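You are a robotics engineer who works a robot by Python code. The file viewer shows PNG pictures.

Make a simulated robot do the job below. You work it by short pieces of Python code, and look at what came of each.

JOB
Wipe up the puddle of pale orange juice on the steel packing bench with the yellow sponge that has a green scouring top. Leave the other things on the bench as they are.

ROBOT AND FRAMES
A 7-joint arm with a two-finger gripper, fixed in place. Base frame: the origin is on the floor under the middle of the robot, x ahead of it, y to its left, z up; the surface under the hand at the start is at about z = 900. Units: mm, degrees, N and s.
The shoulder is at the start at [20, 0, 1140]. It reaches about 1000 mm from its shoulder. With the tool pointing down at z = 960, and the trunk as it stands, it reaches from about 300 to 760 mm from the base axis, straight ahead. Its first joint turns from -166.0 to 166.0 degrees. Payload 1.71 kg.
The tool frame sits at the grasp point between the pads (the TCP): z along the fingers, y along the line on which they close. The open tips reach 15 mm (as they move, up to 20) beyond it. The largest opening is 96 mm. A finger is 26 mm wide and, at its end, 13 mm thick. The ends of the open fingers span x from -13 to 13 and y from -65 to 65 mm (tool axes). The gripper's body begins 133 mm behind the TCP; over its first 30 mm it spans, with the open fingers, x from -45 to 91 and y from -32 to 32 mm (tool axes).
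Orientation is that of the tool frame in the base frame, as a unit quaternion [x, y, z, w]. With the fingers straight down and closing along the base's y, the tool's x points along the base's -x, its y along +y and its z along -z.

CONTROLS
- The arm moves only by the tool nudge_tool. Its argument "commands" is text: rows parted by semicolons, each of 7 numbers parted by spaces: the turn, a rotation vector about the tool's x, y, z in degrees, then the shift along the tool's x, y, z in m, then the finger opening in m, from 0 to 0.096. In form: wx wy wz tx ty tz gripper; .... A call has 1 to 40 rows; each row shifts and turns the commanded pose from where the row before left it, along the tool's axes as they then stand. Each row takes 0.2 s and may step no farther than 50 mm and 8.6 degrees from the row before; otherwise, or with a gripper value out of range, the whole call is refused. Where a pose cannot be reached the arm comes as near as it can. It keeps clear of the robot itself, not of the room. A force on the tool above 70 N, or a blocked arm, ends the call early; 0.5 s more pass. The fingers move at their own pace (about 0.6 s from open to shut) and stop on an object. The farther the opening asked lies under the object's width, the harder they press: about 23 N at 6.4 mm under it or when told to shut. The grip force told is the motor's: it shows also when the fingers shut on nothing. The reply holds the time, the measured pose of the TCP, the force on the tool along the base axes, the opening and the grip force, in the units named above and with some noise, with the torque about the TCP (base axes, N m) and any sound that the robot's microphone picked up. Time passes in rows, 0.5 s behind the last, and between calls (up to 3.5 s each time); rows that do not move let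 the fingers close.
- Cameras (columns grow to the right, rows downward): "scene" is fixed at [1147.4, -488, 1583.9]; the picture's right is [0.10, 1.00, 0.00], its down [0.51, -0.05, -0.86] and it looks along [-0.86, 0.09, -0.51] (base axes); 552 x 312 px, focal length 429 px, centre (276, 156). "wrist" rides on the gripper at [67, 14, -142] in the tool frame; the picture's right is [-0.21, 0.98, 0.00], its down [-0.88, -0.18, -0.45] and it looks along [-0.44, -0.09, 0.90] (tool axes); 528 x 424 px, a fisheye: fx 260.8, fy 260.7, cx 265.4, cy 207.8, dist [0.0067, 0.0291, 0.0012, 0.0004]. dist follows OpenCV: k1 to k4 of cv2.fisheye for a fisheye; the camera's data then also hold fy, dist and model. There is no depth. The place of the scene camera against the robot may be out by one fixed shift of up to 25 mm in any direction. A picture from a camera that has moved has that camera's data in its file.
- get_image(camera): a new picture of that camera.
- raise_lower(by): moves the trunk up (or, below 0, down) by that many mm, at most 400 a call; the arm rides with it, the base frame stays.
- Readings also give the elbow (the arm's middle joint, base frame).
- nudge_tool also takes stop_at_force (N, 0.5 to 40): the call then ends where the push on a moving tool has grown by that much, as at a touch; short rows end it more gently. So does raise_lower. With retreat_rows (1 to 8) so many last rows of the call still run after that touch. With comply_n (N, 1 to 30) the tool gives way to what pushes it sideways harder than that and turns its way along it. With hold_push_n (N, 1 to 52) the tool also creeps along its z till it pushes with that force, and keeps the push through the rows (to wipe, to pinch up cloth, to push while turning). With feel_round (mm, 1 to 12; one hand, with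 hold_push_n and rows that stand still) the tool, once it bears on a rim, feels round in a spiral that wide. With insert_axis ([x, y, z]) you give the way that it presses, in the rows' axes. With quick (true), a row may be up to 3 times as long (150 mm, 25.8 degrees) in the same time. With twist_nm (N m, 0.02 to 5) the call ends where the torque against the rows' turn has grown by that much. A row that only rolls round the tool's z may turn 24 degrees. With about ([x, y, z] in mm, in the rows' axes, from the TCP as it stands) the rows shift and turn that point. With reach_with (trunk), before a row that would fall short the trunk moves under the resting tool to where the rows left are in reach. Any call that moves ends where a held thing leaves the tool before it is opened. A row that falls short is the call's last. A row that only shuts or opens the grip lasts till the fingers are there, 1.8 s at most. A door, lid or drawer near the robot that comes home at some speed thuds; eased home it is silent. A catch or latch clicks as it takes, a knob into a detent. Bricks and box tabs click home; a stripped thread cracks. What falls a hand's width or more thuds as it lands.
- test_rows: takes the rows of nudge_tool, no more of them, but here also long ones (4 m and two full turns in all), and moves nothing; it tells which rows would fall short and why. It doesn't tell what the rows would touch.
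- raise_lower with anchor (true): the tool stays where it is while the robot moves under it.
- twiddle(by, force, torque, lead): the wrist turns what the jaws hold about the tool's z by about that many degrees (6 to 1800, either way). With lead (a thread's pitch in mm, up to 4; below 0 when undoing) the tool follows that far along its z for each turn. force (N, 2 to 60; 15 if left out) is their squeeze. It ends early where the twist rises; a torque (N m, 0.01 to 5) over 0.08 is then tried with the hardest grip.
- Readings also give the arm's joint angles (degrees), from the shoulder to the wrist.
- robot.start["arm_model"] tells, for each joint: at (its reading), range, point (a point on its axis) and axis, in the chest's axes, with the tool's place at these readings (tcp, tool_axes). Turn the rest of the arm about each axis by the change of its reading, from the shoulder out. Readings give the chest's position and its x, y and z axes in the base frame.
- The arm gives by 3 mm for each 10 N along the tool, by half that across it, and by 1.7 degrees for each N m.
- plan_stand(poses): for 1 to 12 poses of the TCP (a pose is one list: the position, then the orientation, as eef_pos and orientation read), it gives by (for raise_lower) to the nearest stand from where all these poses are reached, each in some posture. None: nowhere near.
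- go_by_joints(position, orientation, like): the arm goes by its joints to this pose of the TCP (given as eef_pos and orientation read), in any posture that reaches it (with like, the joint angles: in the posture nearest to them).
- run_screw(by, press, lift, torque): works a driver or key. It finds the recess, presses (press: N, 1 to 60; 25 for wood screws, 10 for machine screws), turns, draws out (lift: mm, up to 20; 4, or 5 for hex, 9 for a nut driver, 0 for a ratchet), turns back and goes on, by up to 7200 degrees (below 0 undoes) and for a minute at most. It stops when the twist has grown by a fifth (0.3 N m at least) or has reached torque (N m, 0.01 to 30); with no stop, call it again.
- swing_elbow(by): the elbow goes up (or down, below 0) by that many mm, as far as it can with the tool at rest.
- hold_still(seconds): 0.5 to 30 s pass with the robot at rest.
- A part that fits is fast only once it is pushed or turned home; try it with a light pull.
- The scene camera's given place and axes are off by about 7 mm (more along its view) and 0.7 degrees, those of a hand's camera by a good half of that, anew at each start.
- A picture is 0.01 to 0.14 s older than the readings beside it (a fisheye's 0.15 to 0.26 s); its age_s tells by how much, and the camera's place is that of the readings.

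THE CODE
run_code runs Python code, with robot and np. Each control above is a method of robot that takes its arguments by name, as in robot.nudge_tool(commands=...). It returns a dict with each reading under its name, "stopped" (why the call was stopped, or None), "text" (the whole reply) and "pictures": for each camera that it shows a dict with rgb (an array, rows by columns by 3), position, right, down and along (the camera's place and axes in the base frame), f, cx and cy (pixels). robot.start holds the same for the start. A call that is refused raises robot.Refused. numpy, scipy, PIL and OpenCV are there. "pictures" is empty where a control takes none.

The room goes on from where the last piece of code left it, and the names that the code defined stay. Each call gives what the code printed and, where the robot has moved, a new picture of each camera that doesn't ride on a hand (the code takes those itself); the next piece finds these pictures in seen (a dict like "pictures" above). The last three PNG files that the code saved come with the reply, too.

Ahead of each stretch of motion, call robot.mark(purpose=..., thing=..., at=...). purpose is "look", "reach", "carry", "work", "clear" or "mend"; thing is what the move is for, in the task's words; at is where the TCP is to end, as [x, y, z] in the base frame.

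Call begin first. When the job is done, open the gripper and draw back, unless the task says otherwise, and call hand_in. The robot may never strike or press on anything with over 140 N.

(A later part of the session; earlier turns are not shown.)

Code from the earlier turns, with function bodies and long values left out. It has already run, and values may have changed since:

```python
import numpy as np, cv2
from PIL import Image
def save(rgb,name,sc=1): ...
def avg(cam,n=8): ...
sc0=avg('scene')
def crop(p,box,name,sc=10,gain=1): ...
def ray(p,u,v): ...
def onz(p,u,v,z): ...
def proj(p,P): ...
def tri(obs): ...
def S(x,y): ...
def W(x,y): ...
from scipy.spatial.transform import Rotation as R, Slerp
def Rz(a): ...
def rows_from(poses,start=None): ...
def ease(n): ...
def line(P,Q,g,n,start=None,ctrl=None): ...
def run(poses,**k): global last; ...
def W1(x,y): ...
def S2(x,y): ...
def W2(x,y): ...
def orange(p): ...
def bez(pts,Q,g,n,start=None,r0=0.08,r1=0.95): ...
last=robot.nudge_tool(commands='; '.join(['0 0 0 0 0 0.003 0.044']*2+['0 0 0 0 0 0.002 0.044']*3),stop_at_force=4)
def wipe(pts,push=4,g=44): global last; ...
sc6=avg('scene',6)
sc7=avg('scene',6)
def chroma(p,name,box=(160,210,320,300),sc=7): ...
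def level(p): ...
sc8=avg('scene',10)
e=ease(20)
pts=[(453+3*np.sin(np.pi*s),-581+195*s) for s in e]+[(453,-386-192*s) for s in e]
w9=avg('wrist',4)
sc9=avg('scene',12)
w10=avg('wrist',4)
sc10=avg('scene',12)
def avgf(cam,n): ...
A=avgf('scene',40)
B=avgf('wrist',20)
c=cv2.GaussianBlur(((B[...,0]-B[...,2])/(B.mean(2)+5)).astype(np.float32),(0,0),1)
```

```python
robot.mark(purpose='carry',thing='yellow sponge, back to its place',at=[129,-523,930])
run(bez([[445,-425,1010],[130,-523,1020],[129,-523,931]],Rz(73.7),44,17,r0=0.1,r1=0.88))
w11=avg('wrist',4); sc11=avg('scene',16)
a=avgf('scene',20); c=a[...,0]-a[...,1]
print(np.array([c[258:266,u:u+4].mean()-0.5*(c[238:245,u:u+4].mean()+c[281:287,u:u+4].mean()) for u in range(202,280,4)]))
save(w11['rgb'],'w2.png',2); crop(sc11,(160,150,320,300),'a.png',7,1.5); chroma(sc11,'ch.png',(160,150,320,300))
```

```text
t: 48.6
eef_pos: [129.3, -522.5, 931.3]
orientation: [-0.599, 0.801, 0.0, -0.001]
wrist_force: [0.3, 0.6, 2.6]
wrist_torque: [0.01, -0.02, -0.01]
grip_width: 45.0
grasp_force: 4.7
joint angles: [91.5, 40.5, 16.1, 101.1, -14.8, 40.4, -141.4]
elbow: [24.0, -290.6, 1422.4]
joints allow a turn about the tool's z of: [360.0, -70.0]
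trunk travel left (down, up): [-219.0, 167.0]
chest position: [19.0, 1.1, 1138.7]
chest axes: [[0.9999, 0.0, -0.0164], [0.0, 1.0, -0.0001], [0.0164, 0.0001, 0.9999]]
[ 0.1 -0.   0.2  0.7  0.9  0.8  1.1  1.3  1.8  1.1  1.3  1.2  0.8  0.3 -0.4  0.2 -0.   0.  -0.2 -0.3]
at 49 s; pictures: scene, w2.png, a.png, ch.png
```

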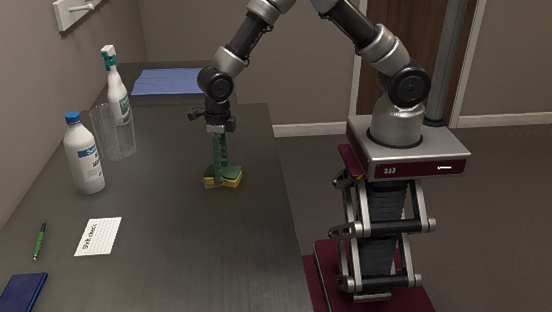

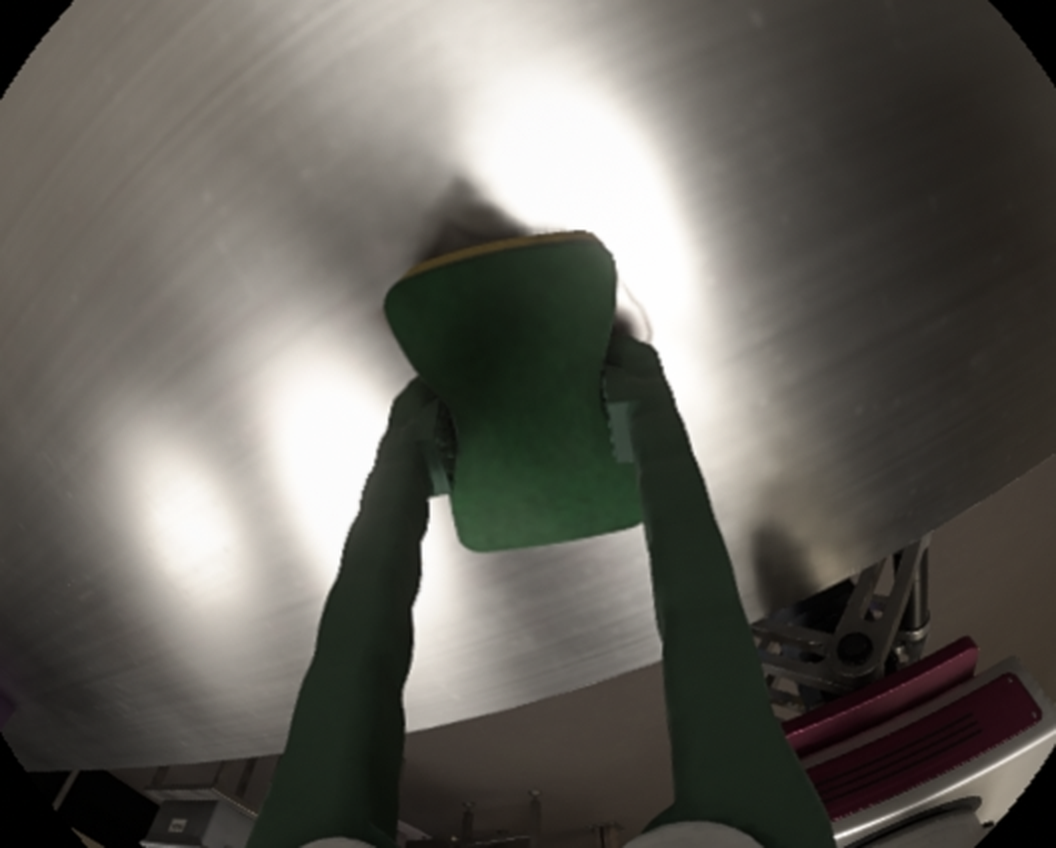

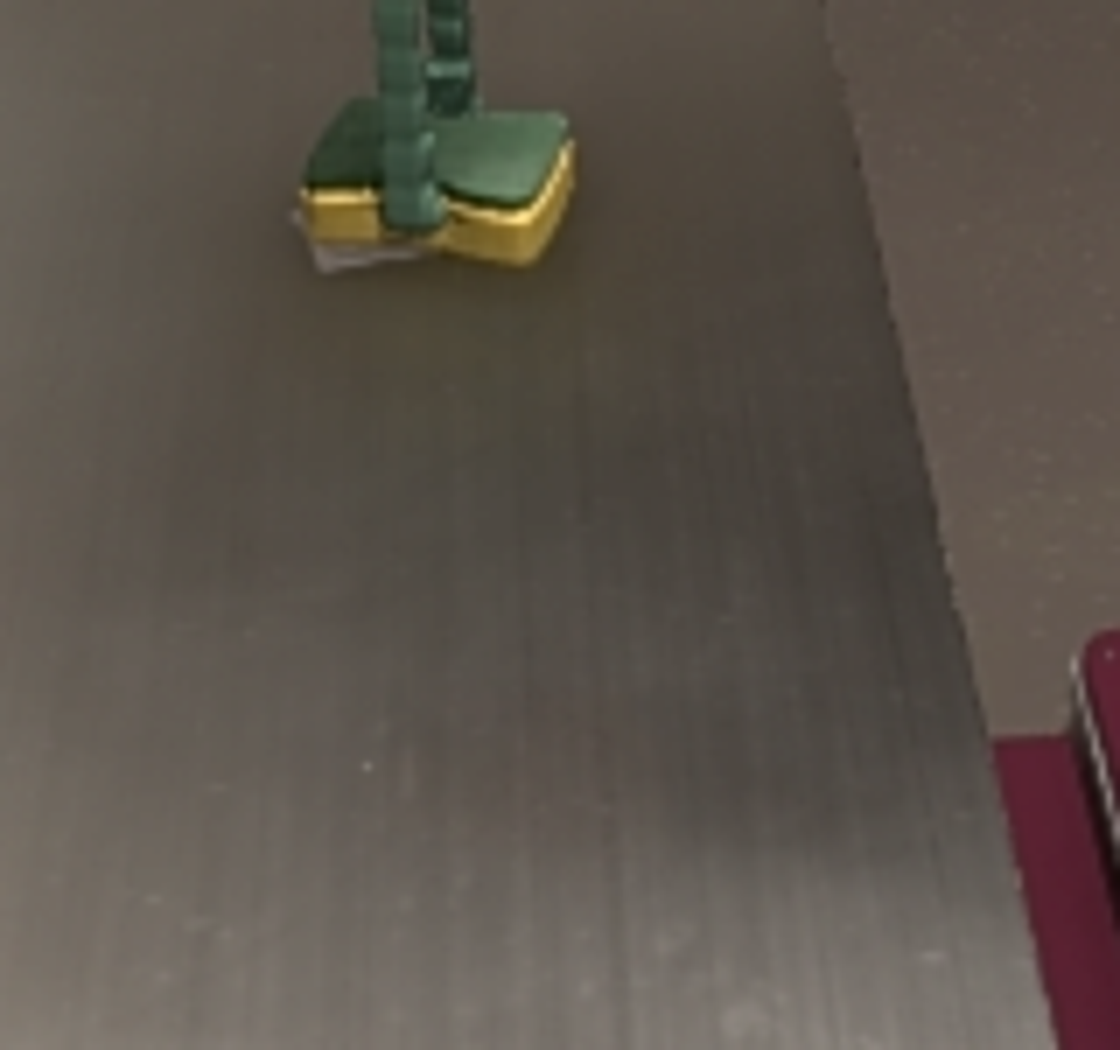

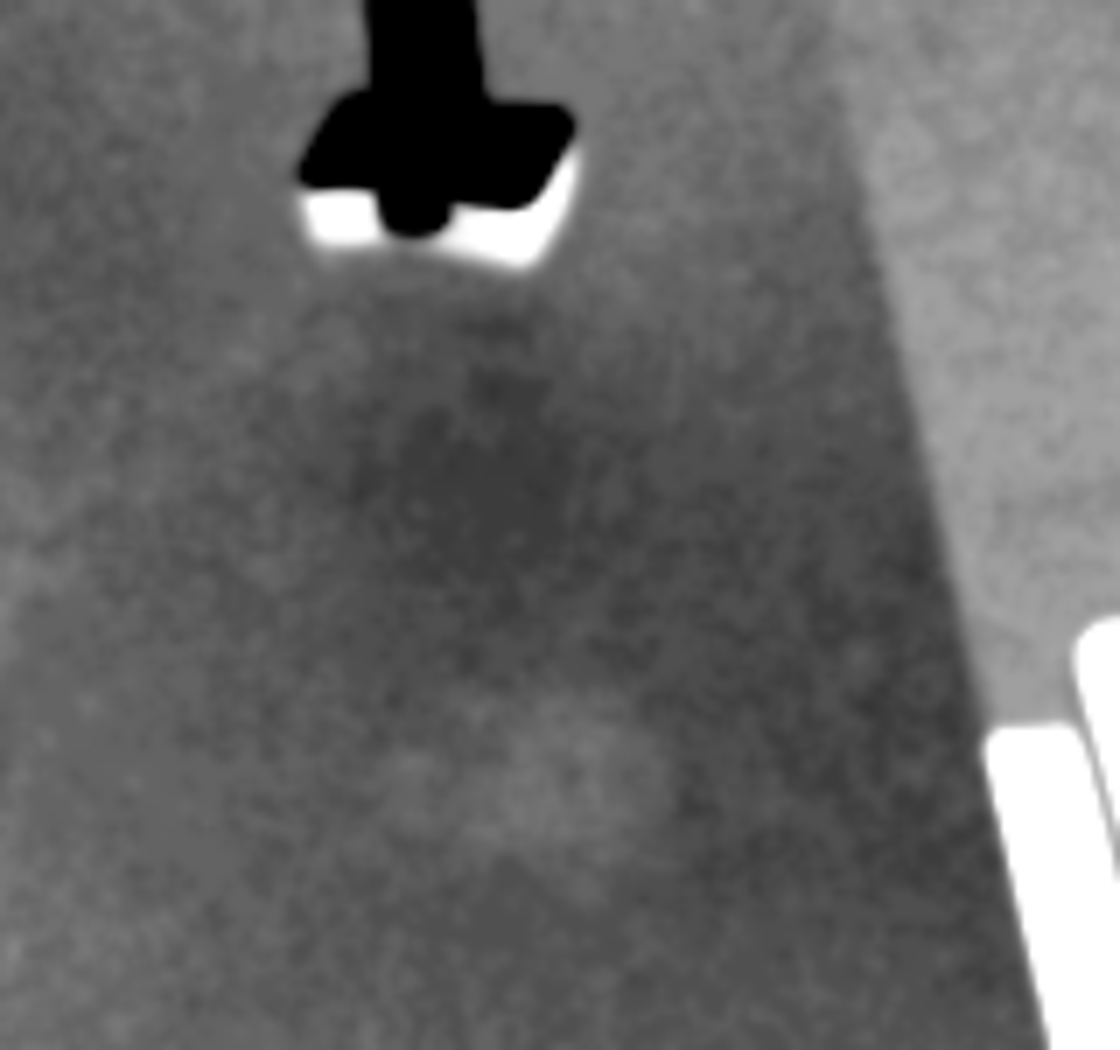

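```python
robot.mark(purpose='clear',thing='yellow sponge',at=[129,-523,1085])
p=np.array(last['eef_pos']); q=R.from_quat(last['orientation'])
run([(p,q,92)]+line([129,-523,1085],q,92,7))
w12=avg('wrist',4); sc12=avg('scene',8)
save(w12['rgb'],'w2.png',2); save(sc12['rgb'],'s.png',2.5)
save(np.clip(np.abs(sc12['rgb'].astype(int)-sc0['rgb'])*4,0,255).astype(np.uint8),'d.png',2)
```

```text
t: 51.1
eef_pos: [128.8, -522.2, 1083.7]
orientation: [-0.599, 0.801, 0.0, -0.002]
wrist_force: [-0.2, -0.5, 0.4]
wrist_torque: [-0.01, -0.01, 0.0]
grip_width: 91.5
grasp_force: 0.0
joint angles: [94.0, 28.3, 19.2, 93.2, -9.6, 60.0, -145.8]
elbow: [19.0, -221.5, 1477.5]
joints allow a turn about the tool's z of: [360.0, -70.0]
trunk travel left (down, up): [-219.0, 167.0]
chest position: [19.1, 1.0, 1138.7]
chest axes: [[0.9999, 0.0, -0.0165], [0.0, 1.0, 0.0], [0.0165, 0.0, 0.9999]]
at 51 s; pictures: scene, w2.png, s.png, d.png
```

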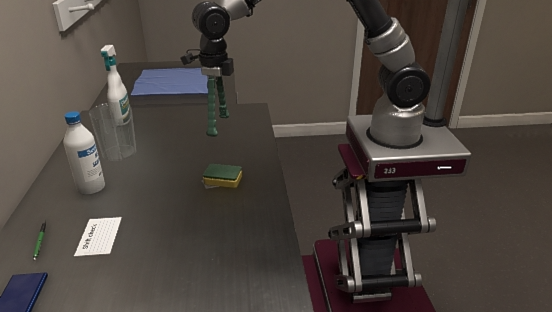

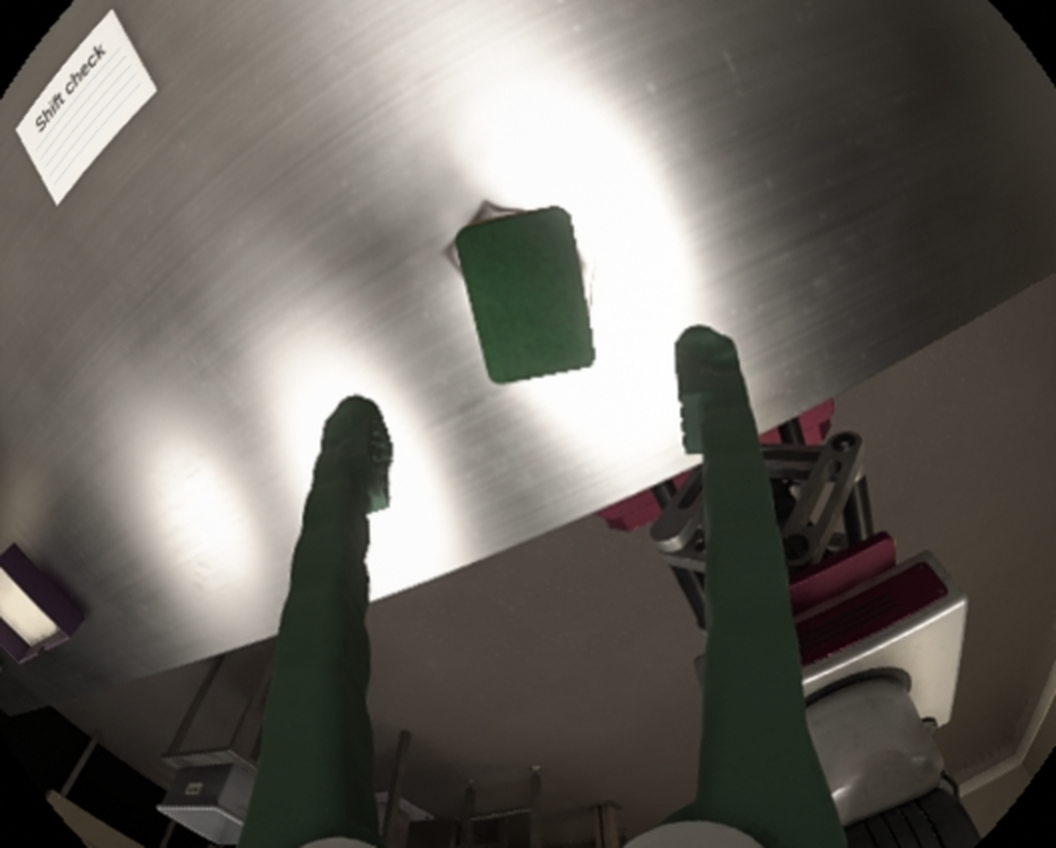

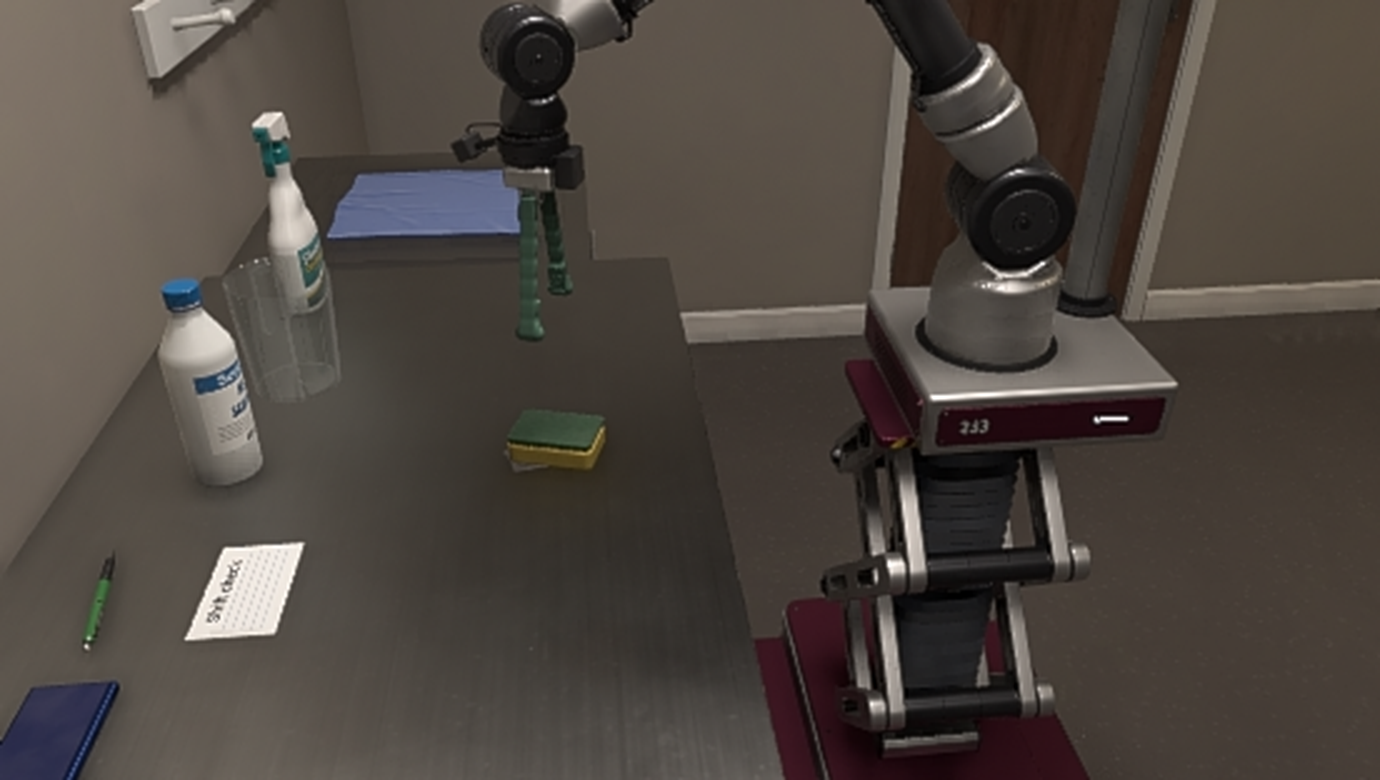

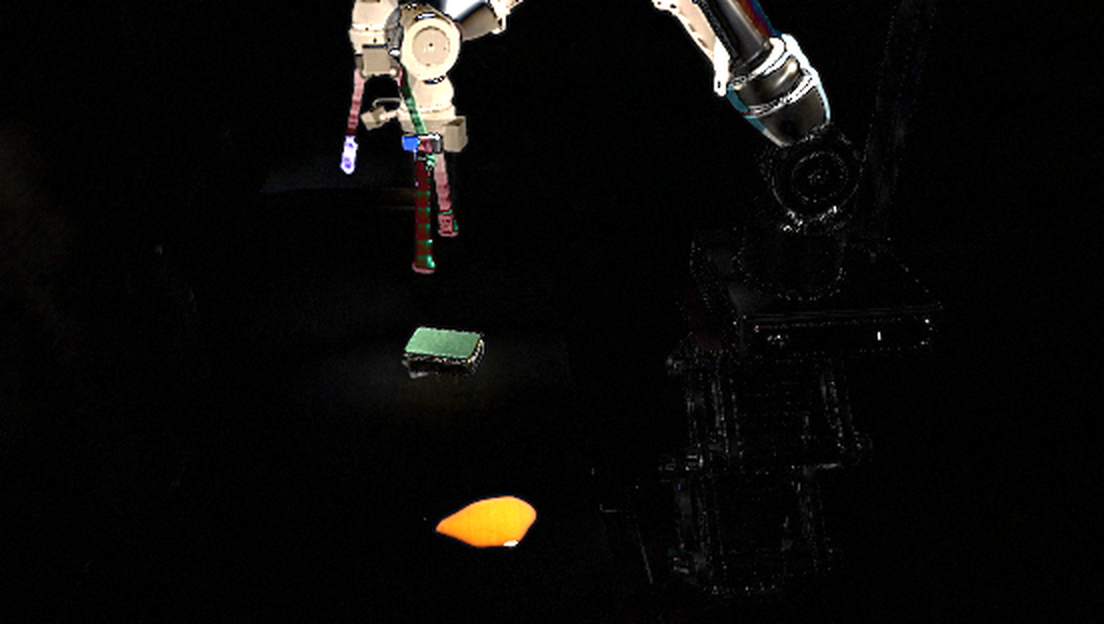

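Request:
hand_in()

```text
Handed in.
```

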